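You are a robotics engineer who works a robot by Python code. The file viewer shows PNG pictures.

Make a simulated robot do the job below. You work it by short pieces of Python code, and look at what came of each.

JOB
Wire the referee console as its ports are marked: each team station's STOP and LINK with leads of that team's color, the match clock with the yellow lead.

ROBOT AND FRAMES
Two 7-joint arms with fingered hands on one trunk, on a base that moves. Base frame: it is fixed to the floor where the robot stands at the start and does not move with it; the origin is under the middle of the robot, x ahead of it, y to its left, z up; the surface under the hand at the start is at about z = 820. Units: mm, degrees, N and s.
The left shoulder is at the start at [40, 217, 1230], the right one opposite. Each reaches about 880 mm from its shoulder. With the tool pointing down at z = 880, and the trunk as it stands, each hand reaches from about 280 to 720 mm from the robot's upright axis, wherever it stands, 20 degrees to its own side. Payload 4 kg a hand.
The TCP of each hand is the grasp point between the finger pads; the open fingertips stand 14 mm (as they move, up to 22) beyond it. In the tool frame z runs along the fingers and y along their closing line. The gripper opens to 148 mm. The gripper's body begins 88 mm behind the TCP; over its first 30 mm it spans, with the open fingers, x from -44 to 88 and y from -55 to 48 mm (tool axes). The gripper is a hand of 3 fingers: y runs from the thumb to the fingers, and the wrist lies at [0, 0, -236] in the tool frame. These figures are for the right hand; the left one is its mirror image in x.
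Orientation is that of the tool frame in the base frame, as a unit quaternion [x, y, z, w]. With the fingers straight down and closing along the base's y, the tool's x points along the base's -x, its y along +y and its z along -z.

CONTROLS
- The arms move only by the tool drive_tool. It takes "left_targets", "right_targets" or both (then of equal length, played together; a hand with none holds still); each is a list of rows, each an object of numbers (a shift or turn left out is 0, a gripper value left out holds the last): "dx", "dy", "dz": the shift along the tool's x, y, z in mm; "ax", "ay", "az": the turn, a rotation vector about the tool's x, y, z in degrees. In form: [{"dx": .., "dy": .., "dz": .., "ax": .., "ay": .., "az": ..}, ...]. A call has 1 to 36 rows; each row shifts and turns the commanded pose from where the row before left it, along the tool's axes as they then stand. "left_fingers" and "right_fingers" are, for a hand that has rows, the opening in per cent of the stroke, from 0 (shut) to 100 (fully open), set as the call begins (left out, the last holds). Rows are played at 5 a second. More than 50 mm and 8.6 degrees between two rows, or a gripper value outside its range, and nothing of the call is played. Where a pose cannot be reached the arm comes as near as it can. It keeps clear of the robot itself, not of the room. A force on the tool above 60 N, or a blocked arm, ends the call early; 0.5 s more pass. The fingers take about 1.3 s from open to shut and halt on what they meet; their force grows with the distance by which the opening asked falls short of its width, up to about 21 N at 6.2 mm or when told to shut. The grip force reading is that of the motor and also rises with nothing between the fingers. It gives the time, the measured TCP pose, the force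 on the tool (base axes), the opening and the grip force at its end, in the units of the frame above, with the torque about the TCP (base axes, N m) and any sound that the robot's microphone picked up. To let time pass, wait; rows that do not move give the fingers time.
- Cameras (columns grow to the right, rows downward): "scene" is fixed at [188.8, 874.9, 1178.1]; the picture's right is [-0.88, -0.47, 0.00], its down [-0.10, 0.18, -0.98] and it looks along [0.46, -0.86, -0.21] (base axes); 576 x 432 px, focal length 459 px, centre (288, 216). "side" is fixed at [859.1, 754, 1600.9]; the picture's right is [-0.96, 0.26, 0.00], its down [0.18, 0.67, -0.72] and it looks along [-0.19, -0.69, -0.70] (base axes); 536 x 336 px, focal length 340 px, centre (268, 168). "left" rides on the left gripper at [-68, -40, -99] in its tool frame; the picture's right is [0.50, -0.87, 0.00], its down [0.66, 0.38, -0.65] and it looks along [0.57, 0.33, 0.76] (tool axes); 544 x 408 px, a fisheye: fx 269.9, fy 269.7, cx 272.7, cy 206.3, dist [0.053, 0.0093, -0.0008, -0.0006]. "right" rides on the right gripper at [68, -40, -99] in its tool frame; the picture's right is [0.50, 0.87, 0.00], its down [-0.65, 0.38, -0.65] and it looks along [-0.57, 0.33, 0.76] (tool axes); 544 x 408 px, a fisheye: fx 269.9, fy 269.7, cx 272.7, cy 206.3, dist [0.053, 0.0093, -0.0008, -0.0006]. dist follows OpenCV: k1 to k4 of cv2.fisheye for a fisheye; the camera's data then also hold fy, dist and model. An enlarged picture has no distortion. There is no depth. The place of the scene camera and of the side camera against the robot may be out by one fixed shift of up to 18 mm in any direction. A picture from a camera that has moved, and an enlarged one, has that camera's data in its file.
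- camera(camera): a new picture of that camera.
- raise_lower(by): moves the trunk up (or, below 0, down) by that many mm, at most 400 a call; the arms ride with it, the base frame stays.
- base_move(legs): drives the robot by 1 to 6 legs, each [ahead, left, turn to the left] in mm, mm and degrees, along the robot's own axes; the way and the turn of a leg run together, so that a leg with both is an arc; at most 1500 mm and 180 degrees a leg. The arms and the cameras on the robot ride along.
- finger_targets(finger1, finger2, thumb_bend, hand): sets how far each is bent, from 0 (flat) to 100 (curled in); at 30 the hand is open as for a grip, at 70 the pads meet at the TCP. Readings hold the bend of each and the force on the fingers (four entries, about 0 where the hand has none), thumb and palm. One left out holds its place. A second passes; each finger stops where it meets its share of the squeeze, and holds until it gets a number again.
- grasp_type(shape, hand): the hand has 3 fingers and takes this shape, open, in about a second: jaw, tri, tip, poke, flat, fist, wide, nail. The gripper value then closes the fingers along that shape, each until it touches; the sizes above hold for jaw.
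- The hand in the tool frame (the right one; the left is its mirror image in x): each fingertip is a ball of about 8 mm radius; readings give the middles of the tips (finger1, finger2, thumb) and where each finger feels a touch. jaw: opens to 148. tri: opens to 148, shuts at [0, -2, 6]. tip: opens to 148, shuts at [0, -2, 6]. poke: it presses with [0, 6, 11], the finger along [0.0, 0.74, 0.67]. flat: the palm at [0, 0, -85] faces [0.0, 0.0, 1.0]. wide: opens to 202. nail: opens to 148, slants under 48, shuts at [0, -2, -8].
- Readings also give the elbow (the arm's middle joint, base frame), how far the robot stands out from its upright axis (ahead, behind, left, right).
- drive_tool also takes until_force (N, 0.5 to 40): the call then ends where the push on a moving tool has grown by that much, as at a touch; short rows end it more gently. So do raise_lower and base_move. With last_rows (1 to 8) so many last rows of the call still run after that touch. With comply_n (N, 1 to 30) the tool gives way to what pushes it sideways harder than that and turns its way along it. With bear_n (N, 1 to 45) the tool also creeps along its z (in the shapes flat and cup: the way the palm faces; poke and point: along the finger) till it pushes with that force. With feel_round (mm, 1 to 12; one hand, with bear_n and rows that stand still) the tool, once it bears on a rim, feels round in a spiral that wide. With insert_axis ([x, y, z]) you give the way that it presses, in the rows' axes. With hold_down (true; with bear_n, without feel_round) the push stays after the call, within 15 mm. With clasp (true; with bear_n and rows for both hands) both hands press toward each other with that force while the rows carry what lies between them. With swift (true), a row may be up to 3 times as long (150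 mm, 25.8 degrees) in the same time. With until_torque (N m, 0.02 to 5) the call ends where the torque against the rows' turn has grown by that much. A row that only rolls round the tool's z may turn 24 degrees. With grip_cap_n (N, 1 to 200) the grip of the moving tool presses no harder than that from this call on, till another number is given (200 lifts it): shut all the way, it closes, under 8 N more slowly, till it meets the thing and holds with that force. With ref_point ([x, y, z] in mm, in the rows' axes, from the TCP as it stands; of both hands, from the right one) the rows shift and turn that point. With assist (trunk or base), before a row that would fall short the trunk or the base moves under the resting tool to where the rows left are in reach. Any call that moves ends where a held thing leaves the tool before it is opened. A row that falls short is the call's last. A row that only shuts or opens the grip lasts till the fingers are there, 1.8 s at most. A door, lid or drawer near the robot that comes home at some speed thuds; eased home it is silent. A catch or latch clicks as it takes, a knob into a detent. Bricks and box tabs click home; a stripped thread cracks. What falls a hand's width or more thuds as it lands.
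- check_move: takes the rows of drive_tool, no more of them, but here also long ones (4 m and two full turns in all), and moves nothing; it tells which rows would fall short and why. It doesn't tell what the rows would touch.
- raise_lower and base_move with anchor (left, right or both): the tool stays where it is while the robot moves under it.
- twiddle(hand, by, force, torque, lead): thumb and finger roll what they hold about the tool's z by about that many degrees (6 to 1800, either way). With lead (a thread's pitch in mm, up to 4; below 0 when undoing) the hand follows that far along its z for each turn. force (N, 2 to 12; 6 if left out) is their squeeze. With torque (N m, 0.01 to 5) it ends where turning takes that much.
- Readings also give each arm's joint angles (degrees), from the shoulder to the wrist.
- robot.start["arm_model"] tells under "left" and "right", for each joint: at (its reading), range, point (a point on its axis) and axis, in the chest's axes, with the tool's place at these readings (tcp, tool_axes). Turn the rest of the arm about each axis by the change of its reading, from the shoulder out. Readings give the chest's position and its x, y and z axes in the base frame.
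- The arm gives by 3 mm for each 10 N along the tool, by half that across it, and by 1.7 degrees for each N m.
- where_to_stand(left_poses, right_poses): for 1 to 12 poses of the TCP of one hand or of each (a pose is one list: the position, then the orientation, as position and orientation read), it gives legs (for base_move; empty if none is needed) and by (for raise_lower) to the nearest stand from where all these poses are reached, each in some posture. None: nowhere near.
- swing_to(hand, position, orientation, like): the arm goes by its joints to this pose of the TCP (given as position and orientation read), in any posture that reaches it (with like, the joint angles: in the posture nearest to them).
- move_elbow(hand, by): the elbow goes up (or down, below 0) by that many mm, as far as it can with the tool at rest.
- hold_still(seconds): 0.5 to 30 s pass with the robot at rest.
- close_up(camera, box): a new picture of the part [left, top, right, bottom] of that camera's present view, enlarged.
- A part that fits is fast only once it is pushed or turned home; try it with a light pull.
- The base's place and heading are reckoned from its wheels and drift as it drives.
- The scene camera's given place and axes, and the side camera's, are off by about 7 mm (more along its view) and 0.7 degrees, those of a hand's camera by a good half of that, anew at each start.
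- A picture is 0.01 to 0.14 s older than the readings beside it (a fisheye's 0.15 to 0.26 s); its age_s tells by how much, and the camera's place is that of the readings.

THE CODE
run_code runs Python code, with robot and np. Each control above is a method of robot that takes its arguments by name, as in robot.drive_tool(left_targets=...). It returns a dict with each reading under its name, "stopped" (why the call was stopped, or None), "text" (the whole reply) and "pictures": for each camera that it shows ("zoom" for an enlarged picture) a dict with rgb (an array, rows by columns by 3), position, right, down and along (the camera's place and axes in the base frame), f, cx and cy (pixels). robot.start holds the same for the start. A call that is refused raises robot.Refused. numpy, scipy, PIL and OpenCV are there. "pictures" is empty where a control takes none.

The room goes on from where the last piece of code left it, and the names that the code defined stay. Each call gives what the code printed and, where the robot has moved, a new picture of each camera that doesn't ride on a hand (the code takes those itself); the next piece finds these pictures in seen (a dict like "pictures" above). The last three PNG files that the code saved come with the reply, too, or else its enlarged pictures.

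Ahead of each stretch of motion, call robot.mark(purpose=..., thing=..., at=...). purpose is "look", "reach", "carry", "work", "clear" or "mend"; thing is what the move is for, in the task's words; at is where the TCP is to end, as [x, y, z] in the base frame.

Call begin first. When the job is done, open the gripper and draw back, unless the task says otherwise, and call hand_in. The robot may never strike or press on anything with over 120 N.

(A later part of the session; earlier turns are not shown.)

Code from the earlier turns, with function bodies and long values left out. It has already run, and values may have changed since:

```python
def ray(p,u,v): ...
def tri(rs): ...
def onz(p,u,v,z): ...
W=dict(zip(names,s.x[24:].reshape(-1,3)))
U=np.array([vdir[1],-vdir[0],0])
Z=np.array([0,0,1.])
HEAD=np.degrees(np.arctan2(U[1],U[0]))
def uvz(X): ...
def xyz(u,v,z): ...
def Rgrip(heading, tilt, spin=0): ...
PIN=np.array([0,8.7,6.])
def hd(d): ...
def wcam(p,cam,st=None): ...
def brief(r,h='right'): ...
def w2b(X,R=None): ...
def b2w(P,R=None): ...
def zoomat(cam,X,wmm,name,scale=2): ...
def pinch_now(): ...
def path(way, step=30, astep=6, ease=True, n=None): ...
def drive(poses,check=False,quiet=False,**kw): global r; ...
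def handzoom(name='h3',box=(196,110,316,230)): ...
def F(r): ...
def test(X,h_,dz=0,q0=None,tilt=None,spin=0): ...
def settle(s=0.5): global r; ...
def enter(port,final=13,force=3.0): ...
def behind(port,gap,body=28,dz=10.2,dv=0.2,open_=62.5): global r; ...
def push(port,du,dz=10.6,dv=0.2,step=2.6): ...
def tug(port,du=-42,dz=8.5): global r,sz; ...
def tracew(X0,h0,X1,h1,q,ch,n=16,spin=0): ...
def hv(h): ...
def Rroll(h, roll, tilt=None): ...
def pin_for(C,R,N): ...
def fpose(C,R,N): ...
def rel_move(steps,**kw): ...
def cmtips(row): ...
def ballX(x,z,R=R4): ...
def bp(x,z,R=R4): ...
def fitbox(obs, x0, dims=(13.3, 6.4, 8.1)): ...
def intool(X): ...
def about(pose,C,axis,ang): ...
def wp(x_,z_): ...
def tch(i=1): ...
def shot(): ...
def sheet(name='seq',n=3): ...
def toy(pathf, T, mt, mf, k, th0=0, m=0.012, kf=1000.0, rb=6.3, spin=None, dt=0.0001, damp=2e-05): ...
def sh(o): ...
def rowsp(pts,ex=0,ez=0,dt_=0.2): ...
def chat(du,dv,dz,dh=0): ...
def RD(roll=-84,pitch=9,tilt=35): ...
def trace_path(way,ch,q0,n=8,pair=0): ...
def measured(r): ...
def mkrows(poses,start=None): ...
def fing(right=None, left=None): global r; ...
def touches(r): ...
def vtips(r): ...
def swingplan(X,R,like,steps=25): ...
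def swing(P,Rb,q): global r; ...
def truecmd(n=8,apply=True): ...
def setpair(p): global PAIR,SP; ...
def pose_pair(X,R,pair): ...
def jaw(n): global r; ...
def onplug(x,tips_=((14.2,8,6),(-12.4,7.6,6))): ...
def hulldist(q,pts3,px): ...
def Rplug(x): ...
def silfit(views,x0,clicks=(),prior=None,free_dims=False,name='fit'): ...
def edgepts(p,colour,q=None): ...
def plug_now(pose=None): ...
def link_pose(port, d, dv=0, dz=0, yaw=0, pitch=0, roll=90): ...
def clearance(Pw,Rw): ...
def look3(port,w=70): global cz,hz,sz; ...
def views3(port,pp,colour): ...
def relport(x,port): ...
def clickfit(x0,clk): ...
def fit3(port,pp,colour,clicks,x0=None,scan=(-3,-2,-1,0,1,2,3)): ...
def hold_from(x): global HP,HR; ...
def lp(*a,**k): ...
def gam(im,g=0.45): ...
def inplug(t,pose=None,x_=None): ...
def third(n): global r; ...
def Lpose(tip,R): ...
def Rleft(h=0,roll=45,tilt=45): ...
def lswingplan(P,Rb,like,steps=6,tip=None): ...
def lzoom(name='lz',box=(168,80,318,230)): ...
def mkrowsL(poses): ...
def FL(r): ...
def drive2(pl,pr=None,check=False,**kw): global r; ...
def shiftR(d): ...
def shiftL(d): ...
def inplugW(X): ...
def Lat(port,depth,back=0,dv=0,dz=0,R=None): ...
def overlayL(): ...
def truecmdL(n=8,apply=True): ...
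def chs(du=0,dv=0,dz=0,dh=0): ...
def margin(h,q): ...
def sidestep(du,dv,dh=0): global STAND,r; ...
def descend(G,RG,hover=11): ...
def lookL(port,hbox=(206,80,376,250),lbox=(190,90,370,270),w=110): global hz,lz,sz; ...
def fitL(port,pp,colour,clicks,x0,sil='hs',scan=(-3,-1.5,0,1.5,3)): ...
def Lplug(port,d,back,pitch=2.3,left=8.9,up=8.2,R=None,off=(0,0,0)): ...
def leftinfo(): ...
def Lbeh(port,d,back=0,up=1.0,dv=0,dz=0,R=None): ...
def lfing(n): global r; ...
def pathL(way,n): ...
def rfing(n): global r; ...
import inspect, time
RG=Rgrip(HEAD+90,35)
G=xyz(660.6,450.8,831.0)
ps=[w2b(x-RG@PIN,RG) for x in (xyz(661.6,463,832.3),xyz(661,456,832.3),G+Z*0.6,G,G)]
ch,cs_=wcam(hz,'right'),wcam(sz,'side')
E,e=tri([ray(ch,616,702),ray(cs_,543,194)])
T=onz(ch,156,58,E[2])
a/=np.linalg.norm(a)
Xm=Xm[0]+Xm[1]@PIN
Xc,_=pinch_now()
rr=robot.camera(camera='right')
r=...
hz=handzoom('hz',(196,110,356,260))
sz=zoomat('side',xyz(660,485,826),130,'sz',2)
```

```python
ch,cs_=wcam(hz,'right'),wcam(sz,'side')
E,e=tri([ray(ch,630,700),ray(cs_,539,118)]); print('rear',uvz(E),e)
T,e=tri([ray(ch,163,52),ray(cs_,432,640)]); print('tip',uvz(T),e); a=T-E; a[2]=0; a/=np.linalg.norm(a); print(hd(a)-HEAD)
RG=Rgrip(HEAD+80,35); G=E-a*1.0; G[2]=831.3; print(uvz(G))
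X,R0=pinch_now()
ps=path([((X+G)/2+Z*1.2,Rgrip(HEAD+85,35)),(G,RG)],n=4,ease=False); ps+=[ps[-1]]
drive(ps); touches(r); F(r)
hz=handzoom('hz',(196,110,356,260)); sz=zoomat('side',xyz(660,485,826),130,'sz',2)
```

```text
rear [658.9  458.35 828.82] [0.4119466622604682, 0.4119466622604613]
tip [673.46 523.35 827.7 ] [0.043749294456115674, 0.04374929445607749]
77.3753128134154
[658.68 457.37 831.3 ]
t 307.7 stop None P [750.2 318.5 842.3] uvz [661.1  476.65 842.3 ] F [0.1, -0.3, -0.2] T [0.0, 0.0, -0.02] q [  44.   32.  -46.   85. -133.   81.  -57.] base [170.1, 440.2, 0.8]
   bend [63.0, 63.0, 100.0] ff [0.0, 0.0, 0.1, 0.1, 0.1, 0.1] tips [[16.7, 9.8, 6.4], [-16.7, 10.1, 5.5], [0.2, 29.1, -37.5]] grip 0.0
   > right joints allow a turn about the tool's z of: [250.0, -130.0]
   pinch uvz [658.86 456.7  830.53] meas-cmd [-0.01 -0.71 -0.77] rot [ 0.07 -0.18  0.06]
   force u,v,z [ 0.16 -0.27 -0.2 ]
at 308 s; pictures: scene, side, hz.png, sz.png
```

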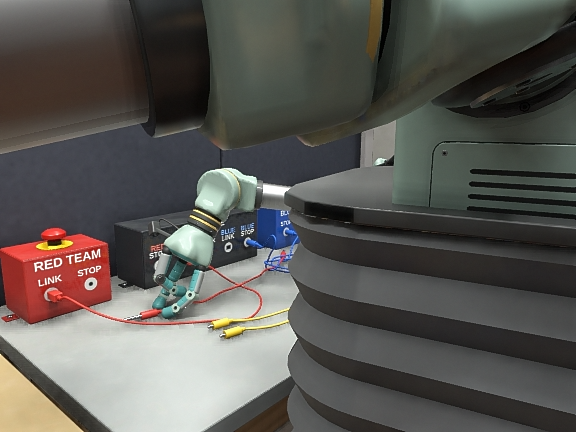

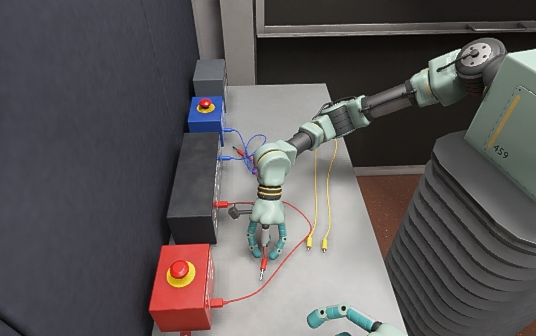

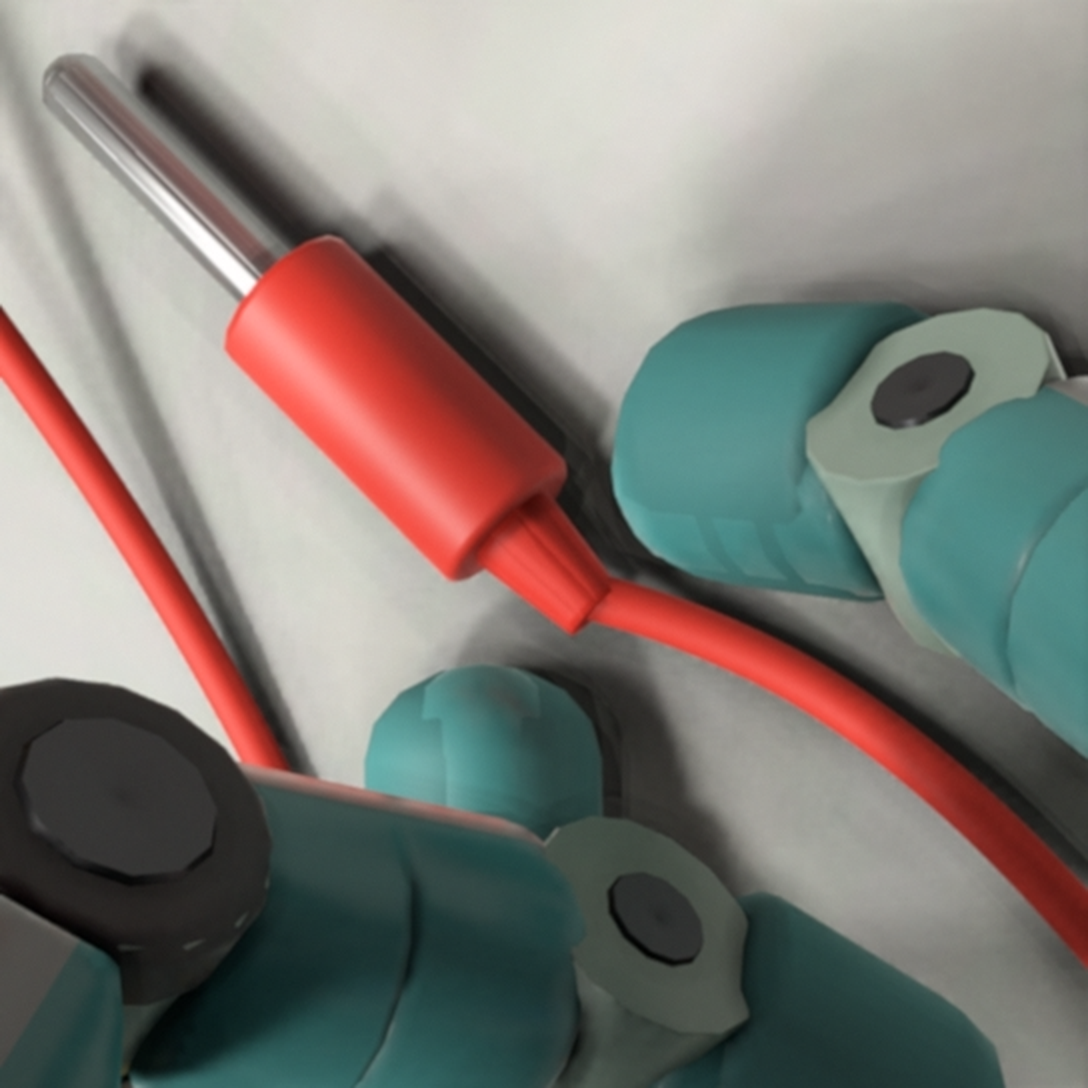

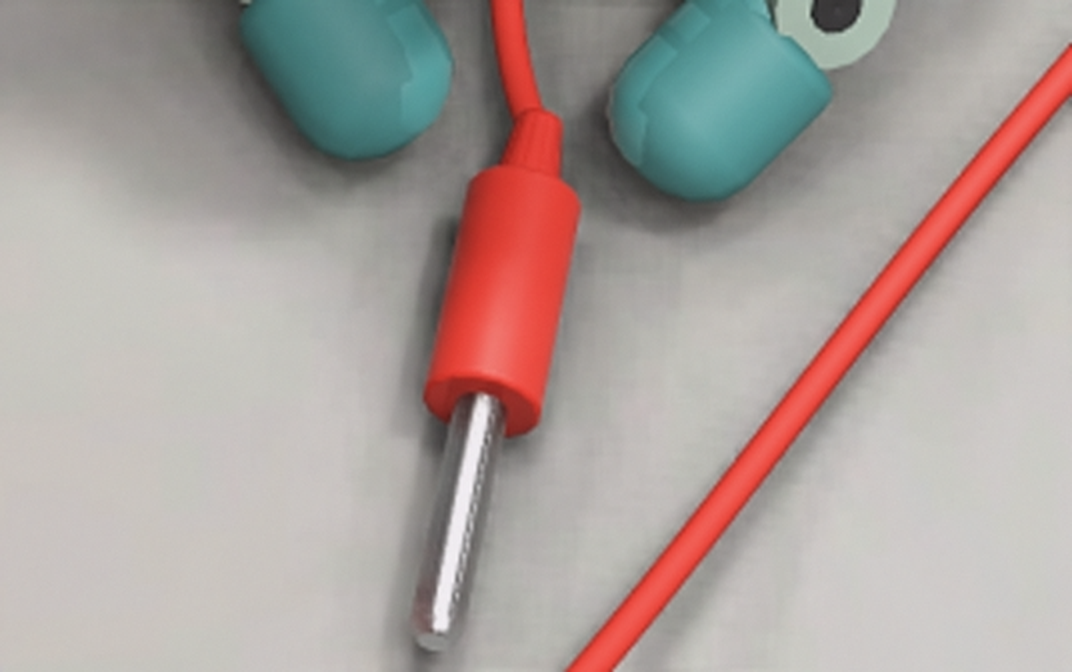

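```python
rfing(72); time.sleep(0.4)
hz=handzoom('hz',(196,110,356,260)); sz=zoomat('side',xyz(660,485,826),130,'sz',2); cz=zoomat('scene',xyz(660,475,826),130,'cz',2)
```

```text
t 309.1 [71.0, 70.0, 100.0] [[5.3, 4.0, 5.1], [-7.0, 1.7, 5.1]] ff [10.3, 8.8, 0.1, 0.0, 0.0, 0.0]
   touch f1 x 2.8 down 13.3 fwd 3.5
   touch f2 x -2.8 down 14.0 fwd 3.9
   force u,v,z [ 0.07  0.08 -0.13]
at 309 s; pictures: scene, side, hz.png, sz.png, cz.png
```

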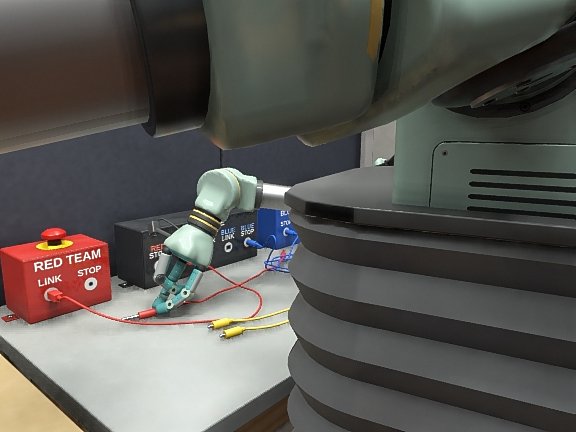

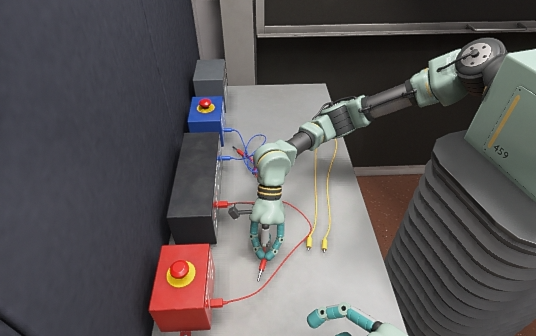

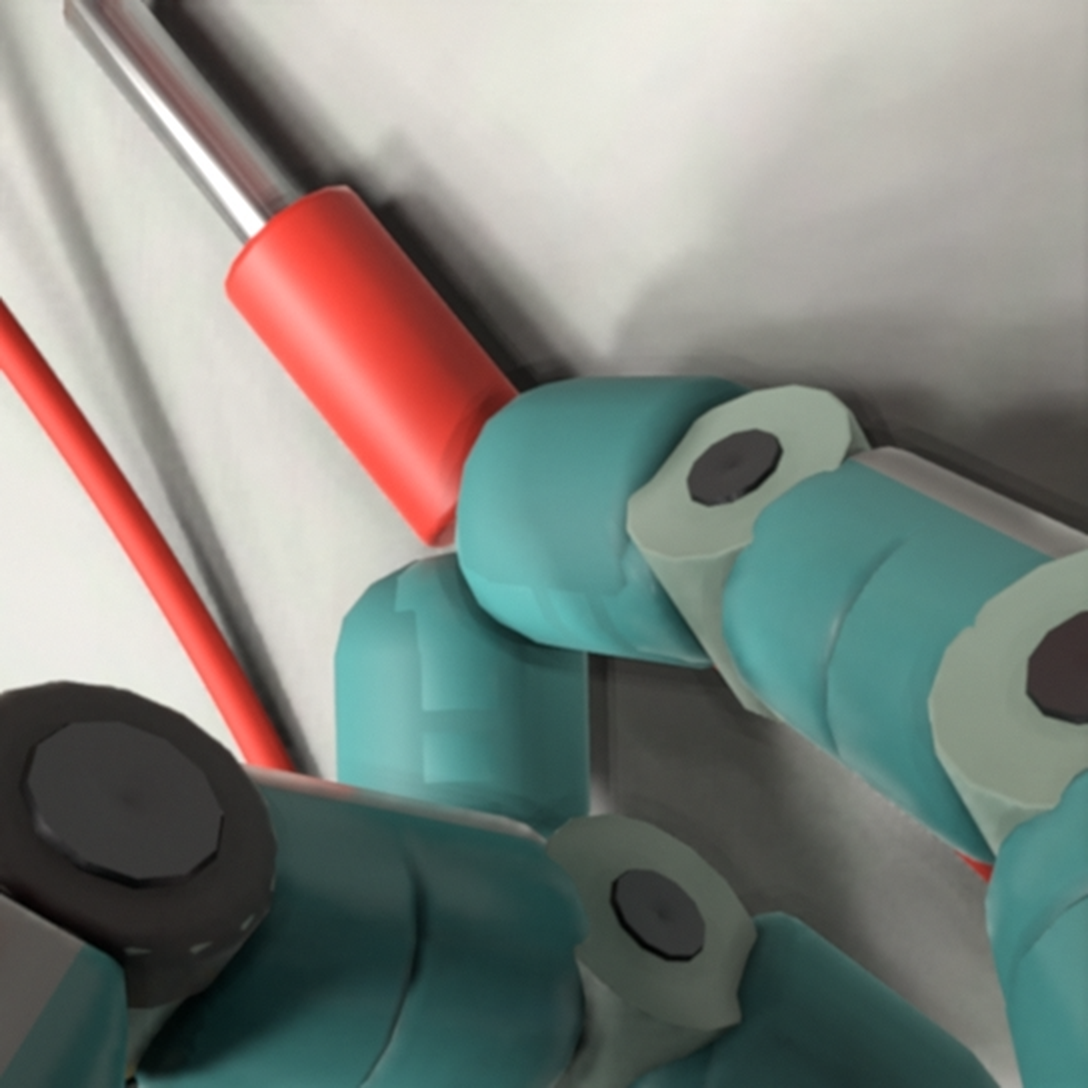

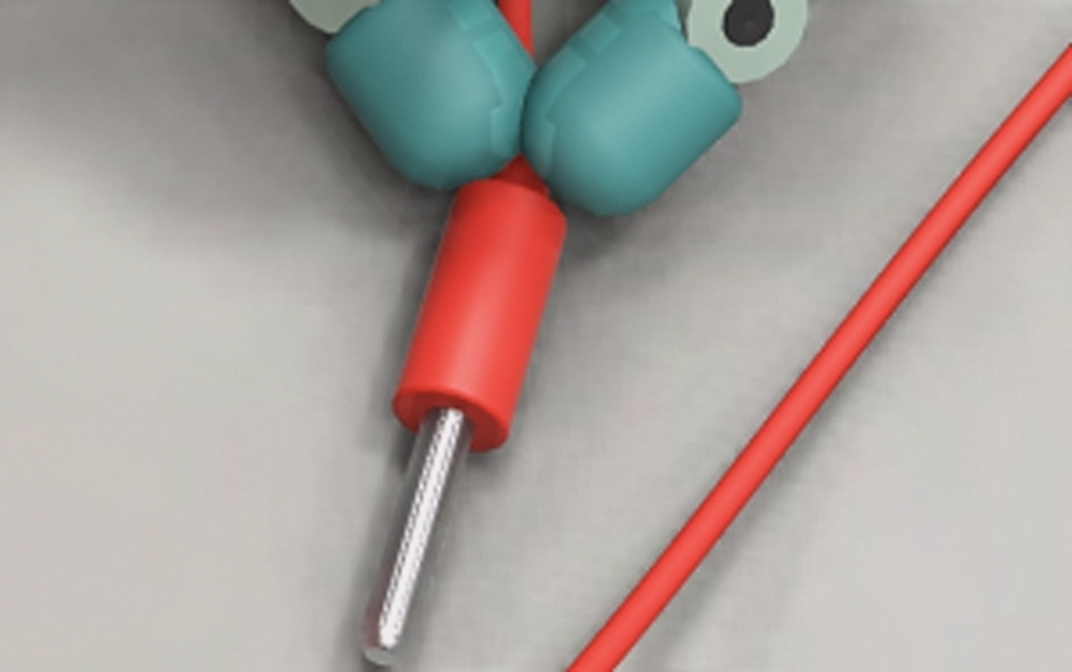

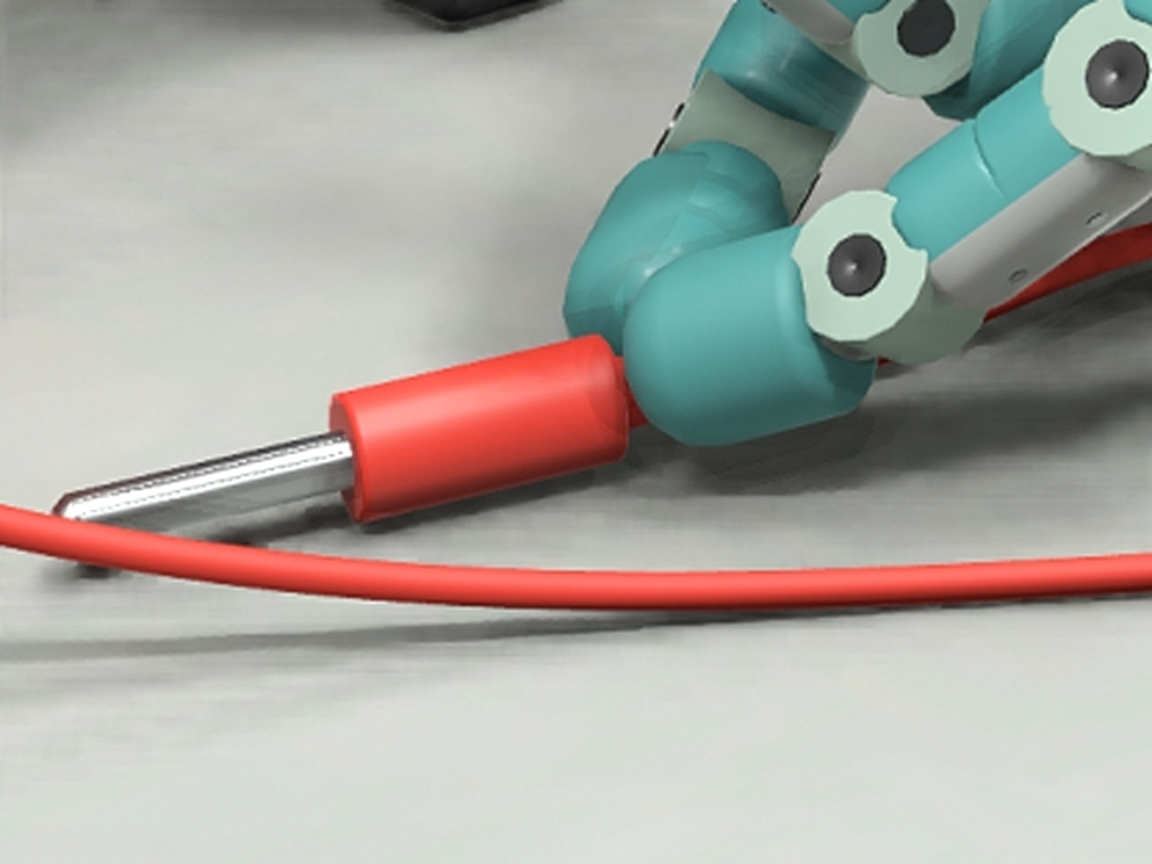

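```python
robot.mark(purpose='carry',thing='red STOP lead',at=list(map(float,w2b(W['rS']-U*70+Z*2.5))))
X,R0=pinch_now()
ps=path([(X+Z*12,RG),(xyz(645,464,853),Rgrip(HEAD+92,35))],step=8)
print(len(ps)); drive(ps); touches(r); F(r)
hz=handzoom('hz',(176,90,336,240)); cz=zoomat('scene',xyz(645,490,845),130,'cz',2)
```

```text
5
t 310.7 stop None P [737.7 327.7 864. ] uvz [646.87 482.85 864.  ] F [0.1, 0.1, 0.4] T [-0.01, 0.02, 0.03] q [  49.   33.  -50.   83. -126.   86.  -70.] base [170.1, 440.2, 0.8]
   bend [70.0, 70.0, 100.0] ff [10.3, 9.5, 0.0, 0.0, 0.0, 0.0] tips [[5.3, 4.0, 5.1], [-6.4, 2.5, 6.3], [0.5, 28.1, -40.9]] grip 10.0
   > right_touch: [[3.0, 5.5, 12.1], [-2.9, 5.4, 14.3], -]
   > right joints allow a turn about the tool's z of: [260.0, -110.0]
   pinch uvz [645.24 464.06 853.38] meas-cmd [0.22 0.01 0.38] rot [-0.02 -0.14  0.11]
   touch f1 x 3.0 down 13.1 fwd 2.4
   touch f2 x -2.9 down 14.8 fwd 3.8
   force u,v,z [0.08 0.12 0.4 ]
at 311 s; pictures: scene, side, hz.png, cz.png
```

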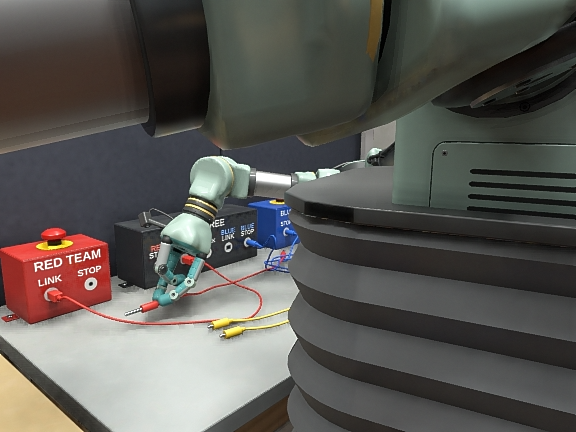

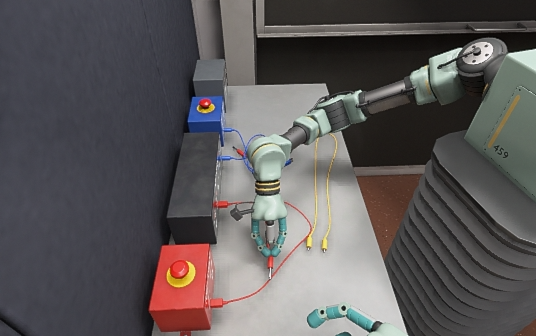

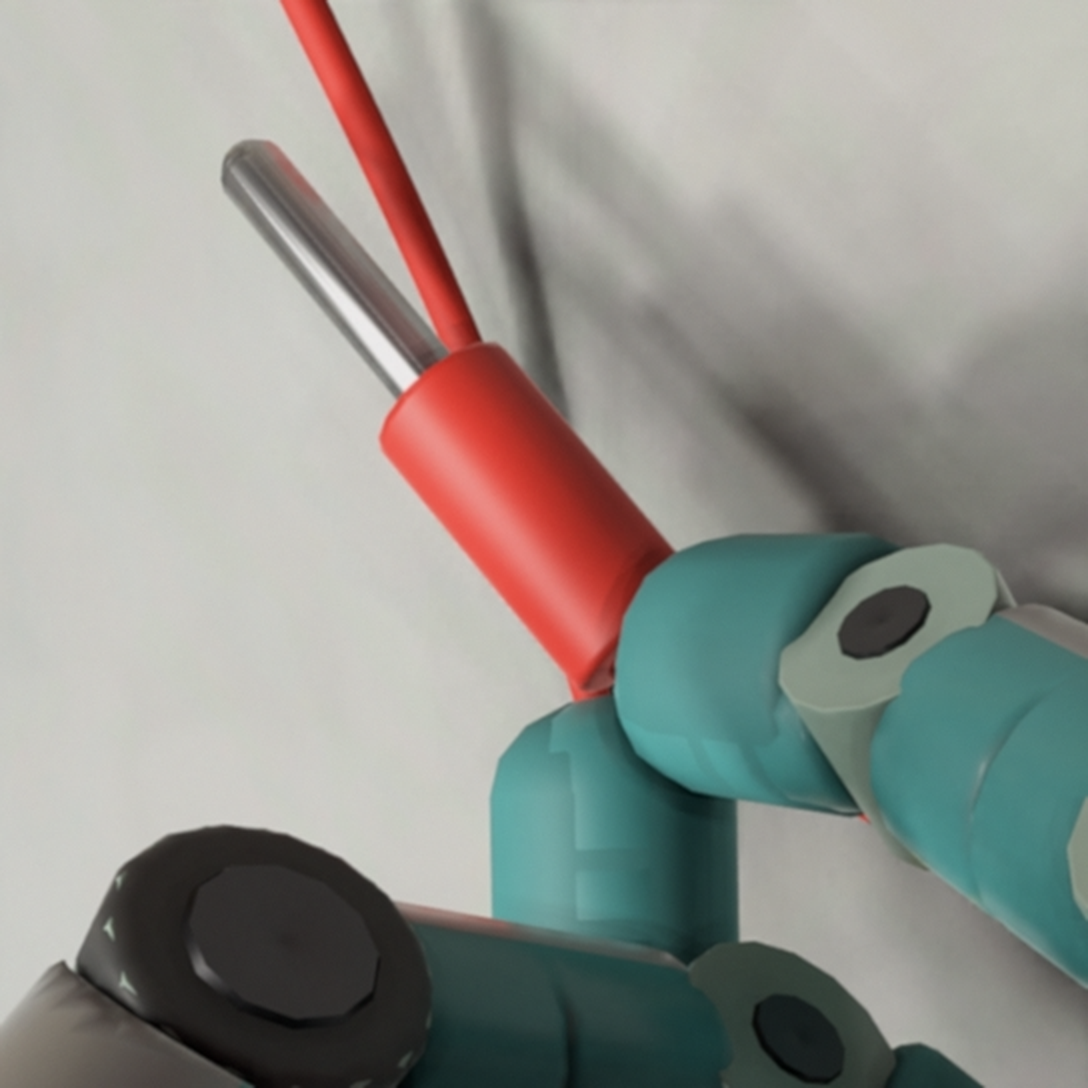

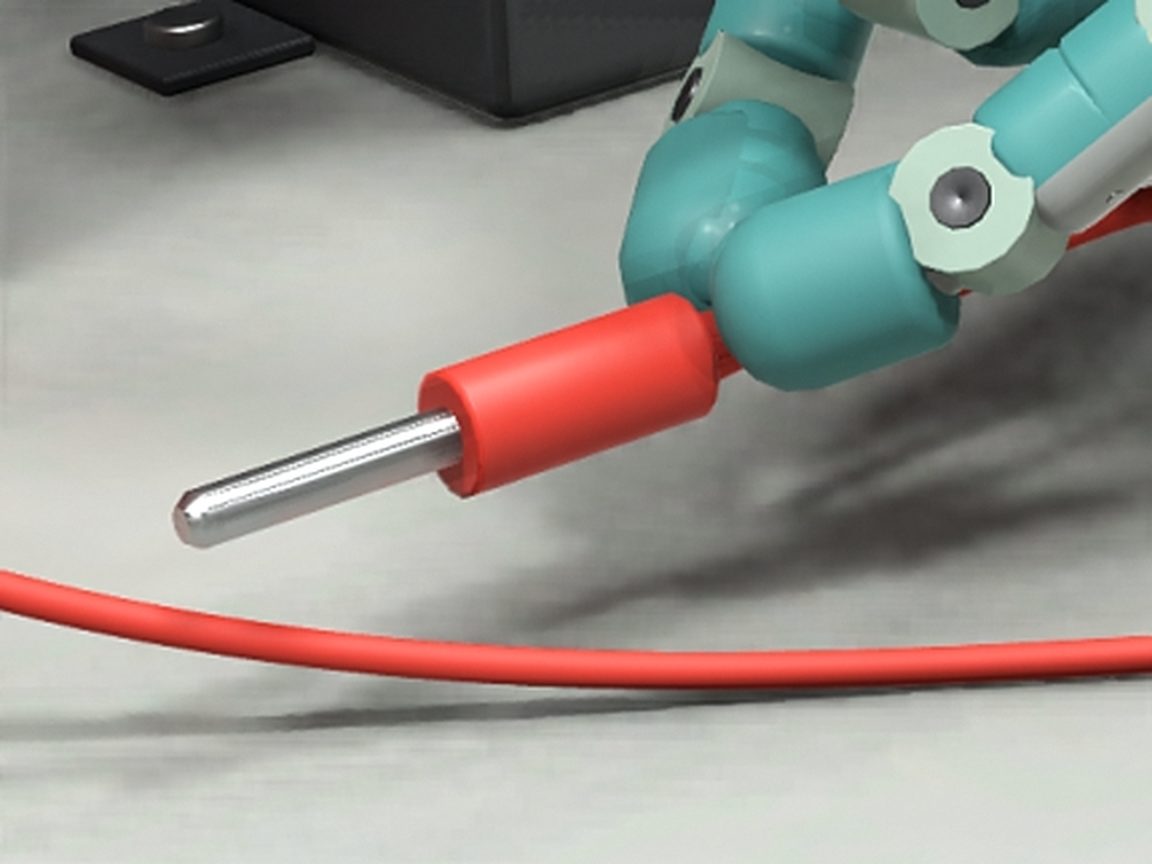

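```python
ps=path([(xyz(628,535,847),Rgrip(HEAD+95,35))],step=6,astep=6,ease=False); ps+=[ps[-1]]*2; print(len(ps))
drive(ps,until_force=5); touches(r); F(r)
hz=handzoom('hz',(176,90,336,240))
zoomat('side',xyz(680,110,825),220,'a',2); zoomat('scene',xyz(680,130,835),200,'b',2)
```

```text
15
t 314.7 stop None P [736.5 400.7 856.6] uvz [629.54 553.78 856.6 ] F [-1.0, -1.7, -0.3] T [-0.04, -0.02, -0.02] q [  50.   25.  -53.   81. -131.   86.  -67.] base [170.1, 440.2, 0.8]
   bend [70.0, 71.0, 100.0] ff [4.6, 5.5, 0.0, 0.0, 0.1, 0.1] tips [[9.8, 2.0, 5.2], [-4.6, 3.2, 3.9], [0.0, 27.8, -40.6]] grip 5.0
   > right_touch: [[5.1, 2.4, 13.6], [-0.9, 5.3, 10.6], -]
   > right joints allow a turn about the tool's z of: [260.0, -110.0]
   pinch uvz [629.32 535.74 847.15] meas-cmd [1.38 0.43 0.15] rot [-0.03 -0.43  0.01]
   touch f1 x 5.1 down 12.5 fwd 5.8
   touch f2 x -0.9 down 11.7 fwd 1.7
   force u,v,z [ 0.02 -2.06  0.  ]
at 315 s; pictures: scene, side, hz.png, a.png, b.png
```

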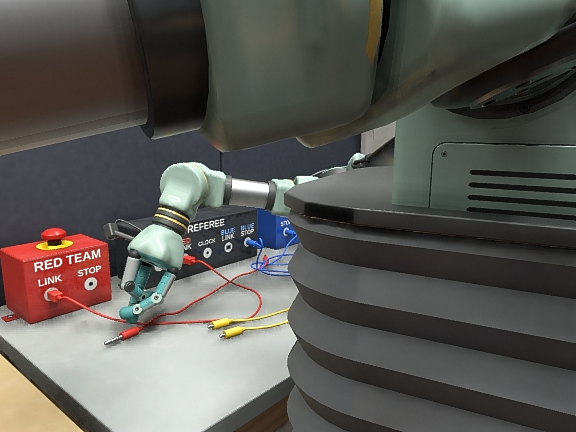

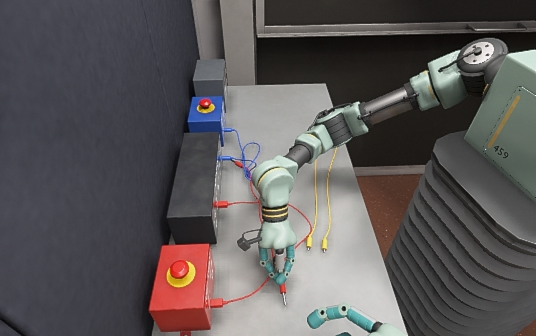

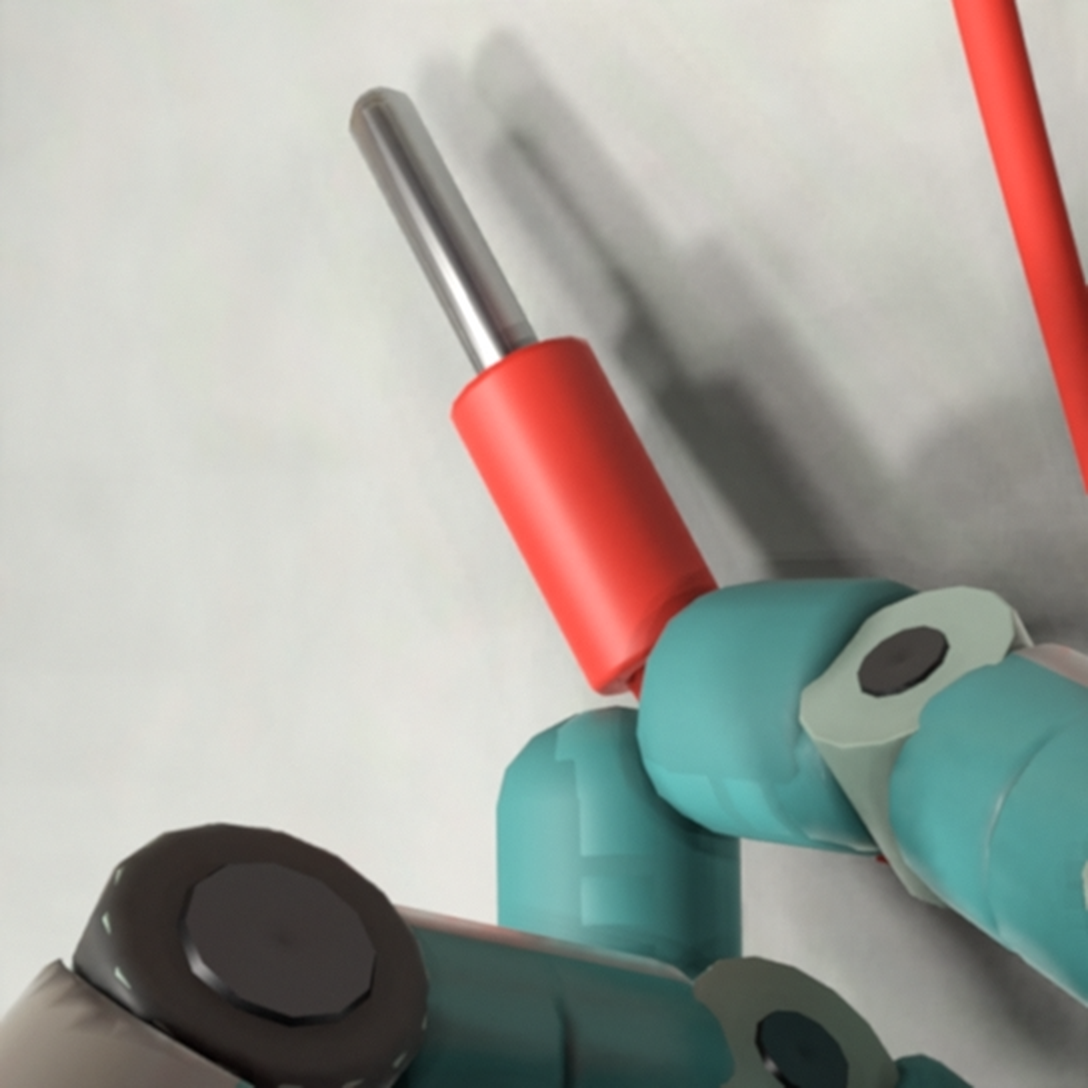

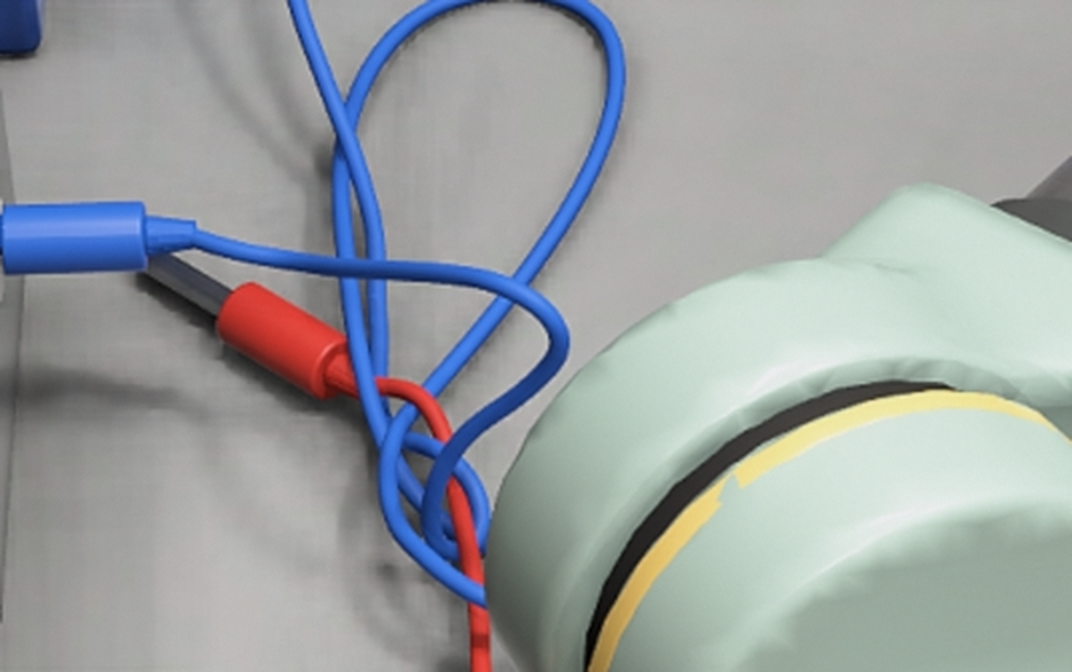

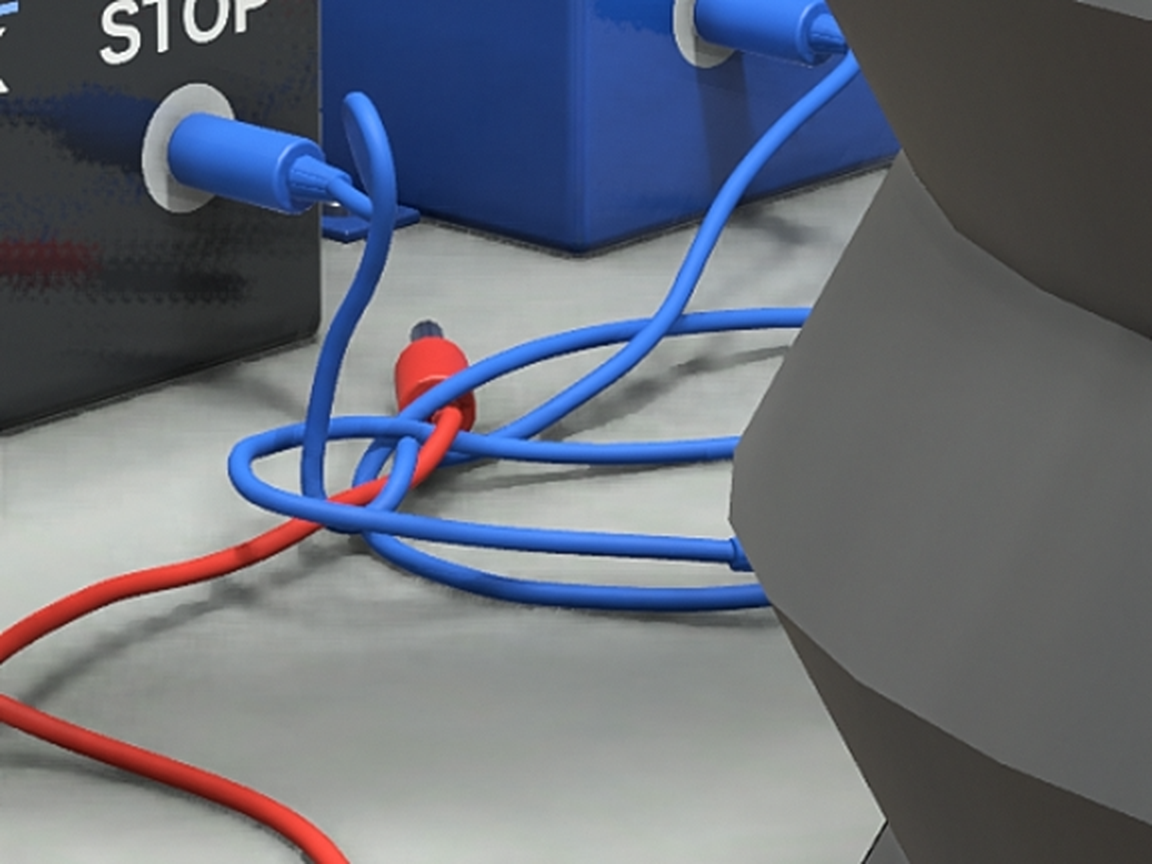

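```python
hz=handzoom('hz',(176,90,376,290)); cz=zoomat('scene',xyz(625,560,835),150,'cz',2); sz=zoomat('side',xyz(625,560,830),150,'sz',2)
```

```text
at 315 s; pictures: hz.png, cz.png, sz.png
```

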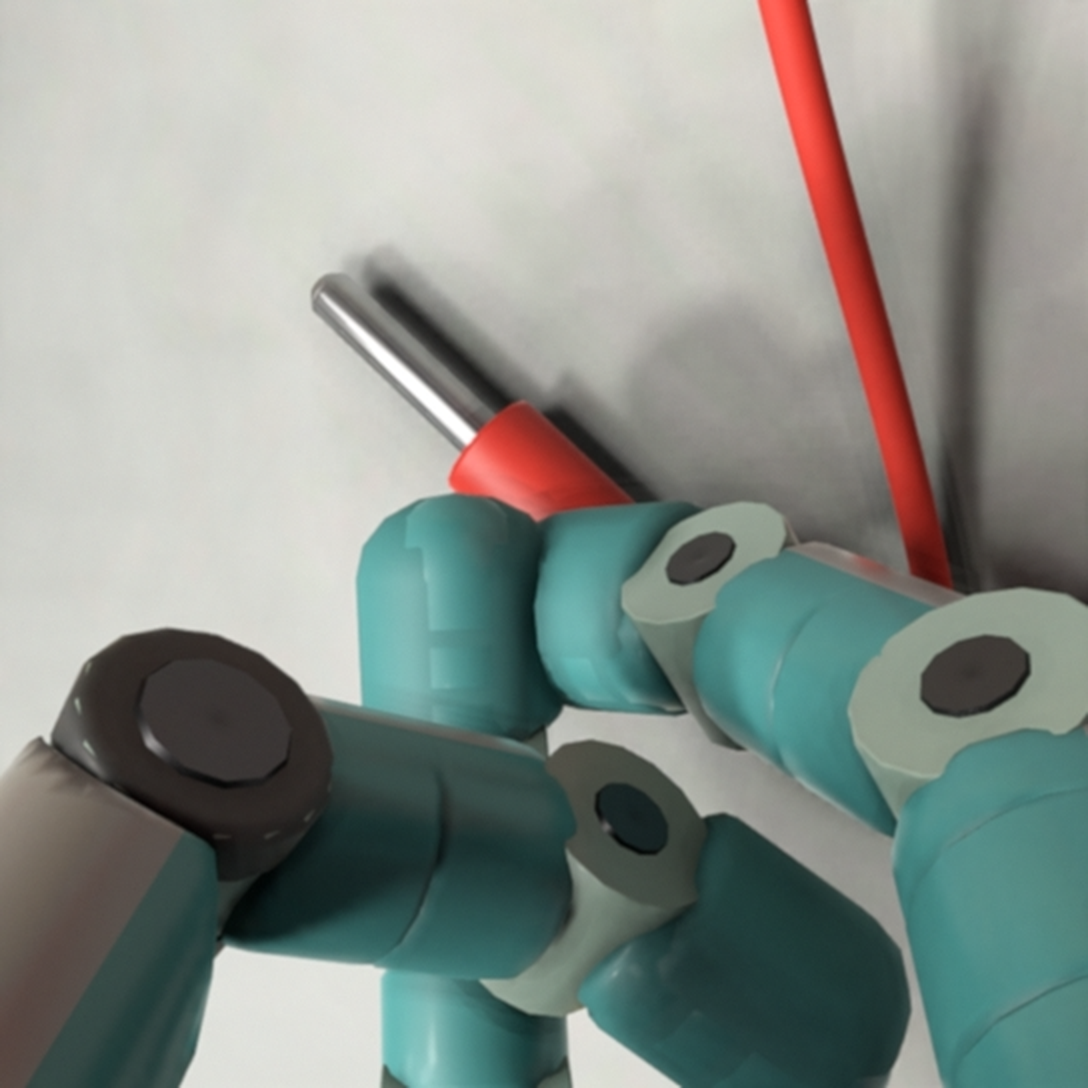

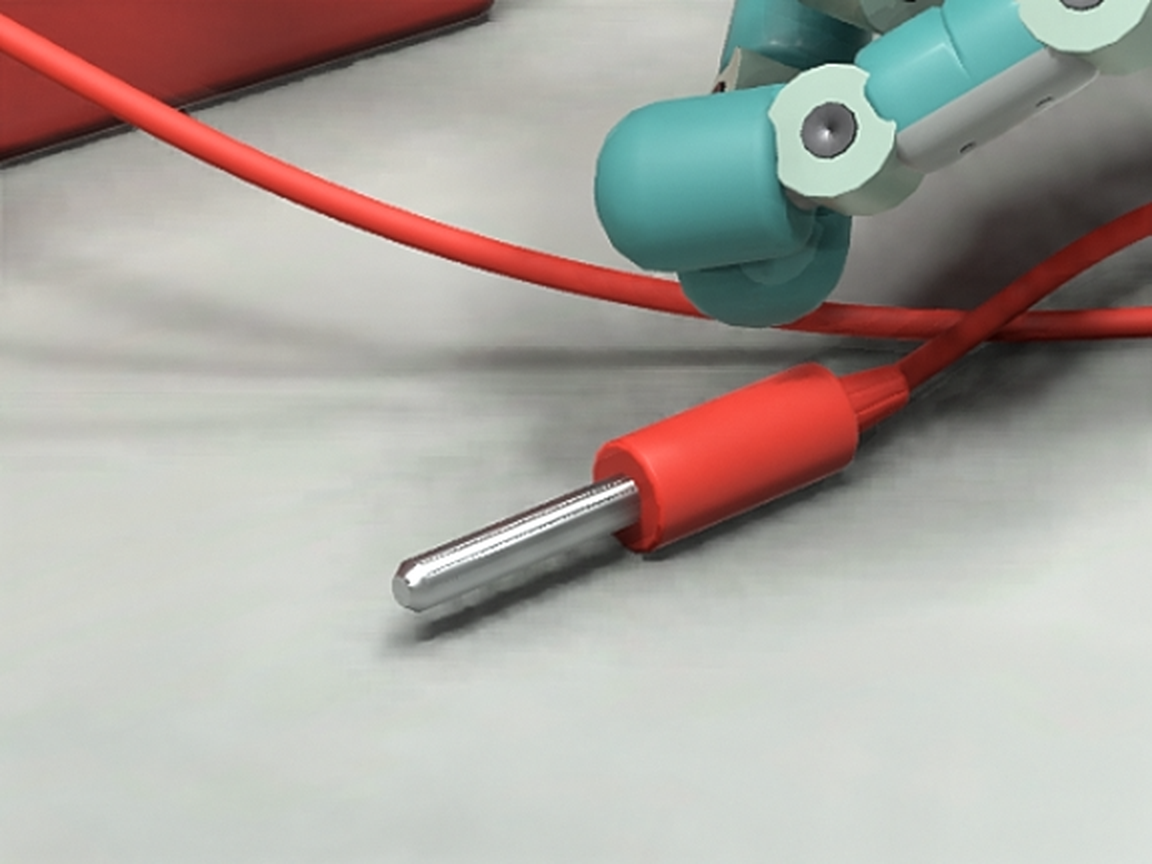

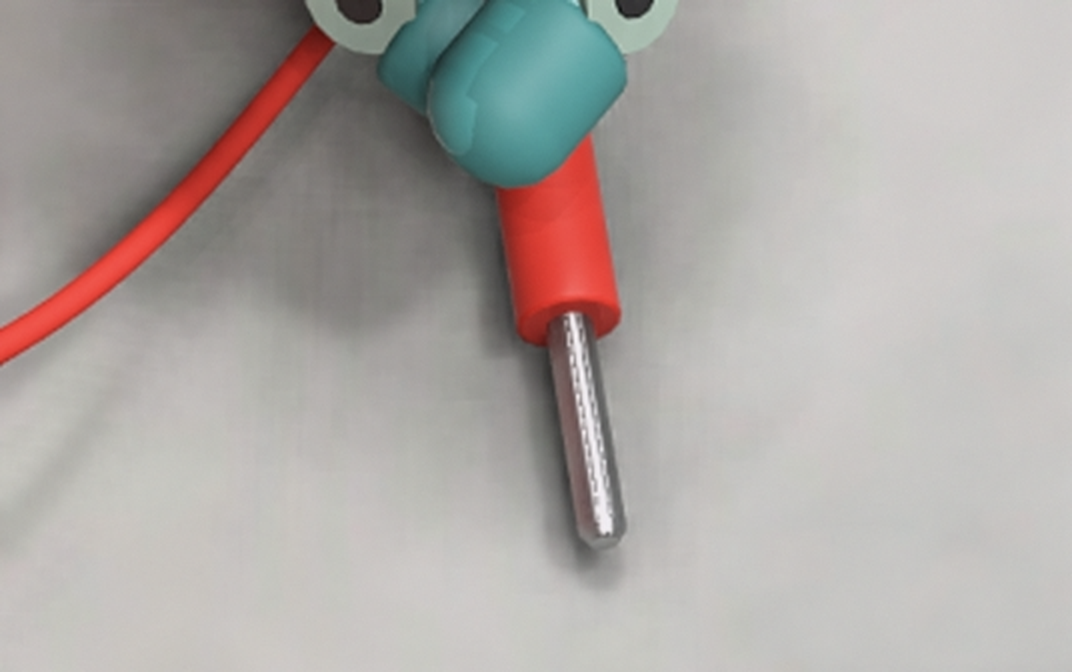

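```python
robot.mark(purpose='mend',thing='red STOP plug that slipped',at=list(map(float,w2b(xyz(624,535,831)))))
rfing(63.5); time.sleep(0.3)
hz=handzoom('hz',(176,90,376,290)); 
zoomat('side',xyz(680,110,825),220,'a',2); zoomat('scene',xyz(680,130,835),200,'b',2)
```

```text
t 316.8 [63.0, 63.0, 99.0] [[18.0, 11.4, 5.6], [-18.5, 10.4, 6.2]] ff [0.1, 0.0, 0.0, 0.0, 0.1, 0.0]
   force u,v,z [0.11 0.13 0.04]
at 317 s; pictures: scene, side, hz.png, a.png, b.png
```

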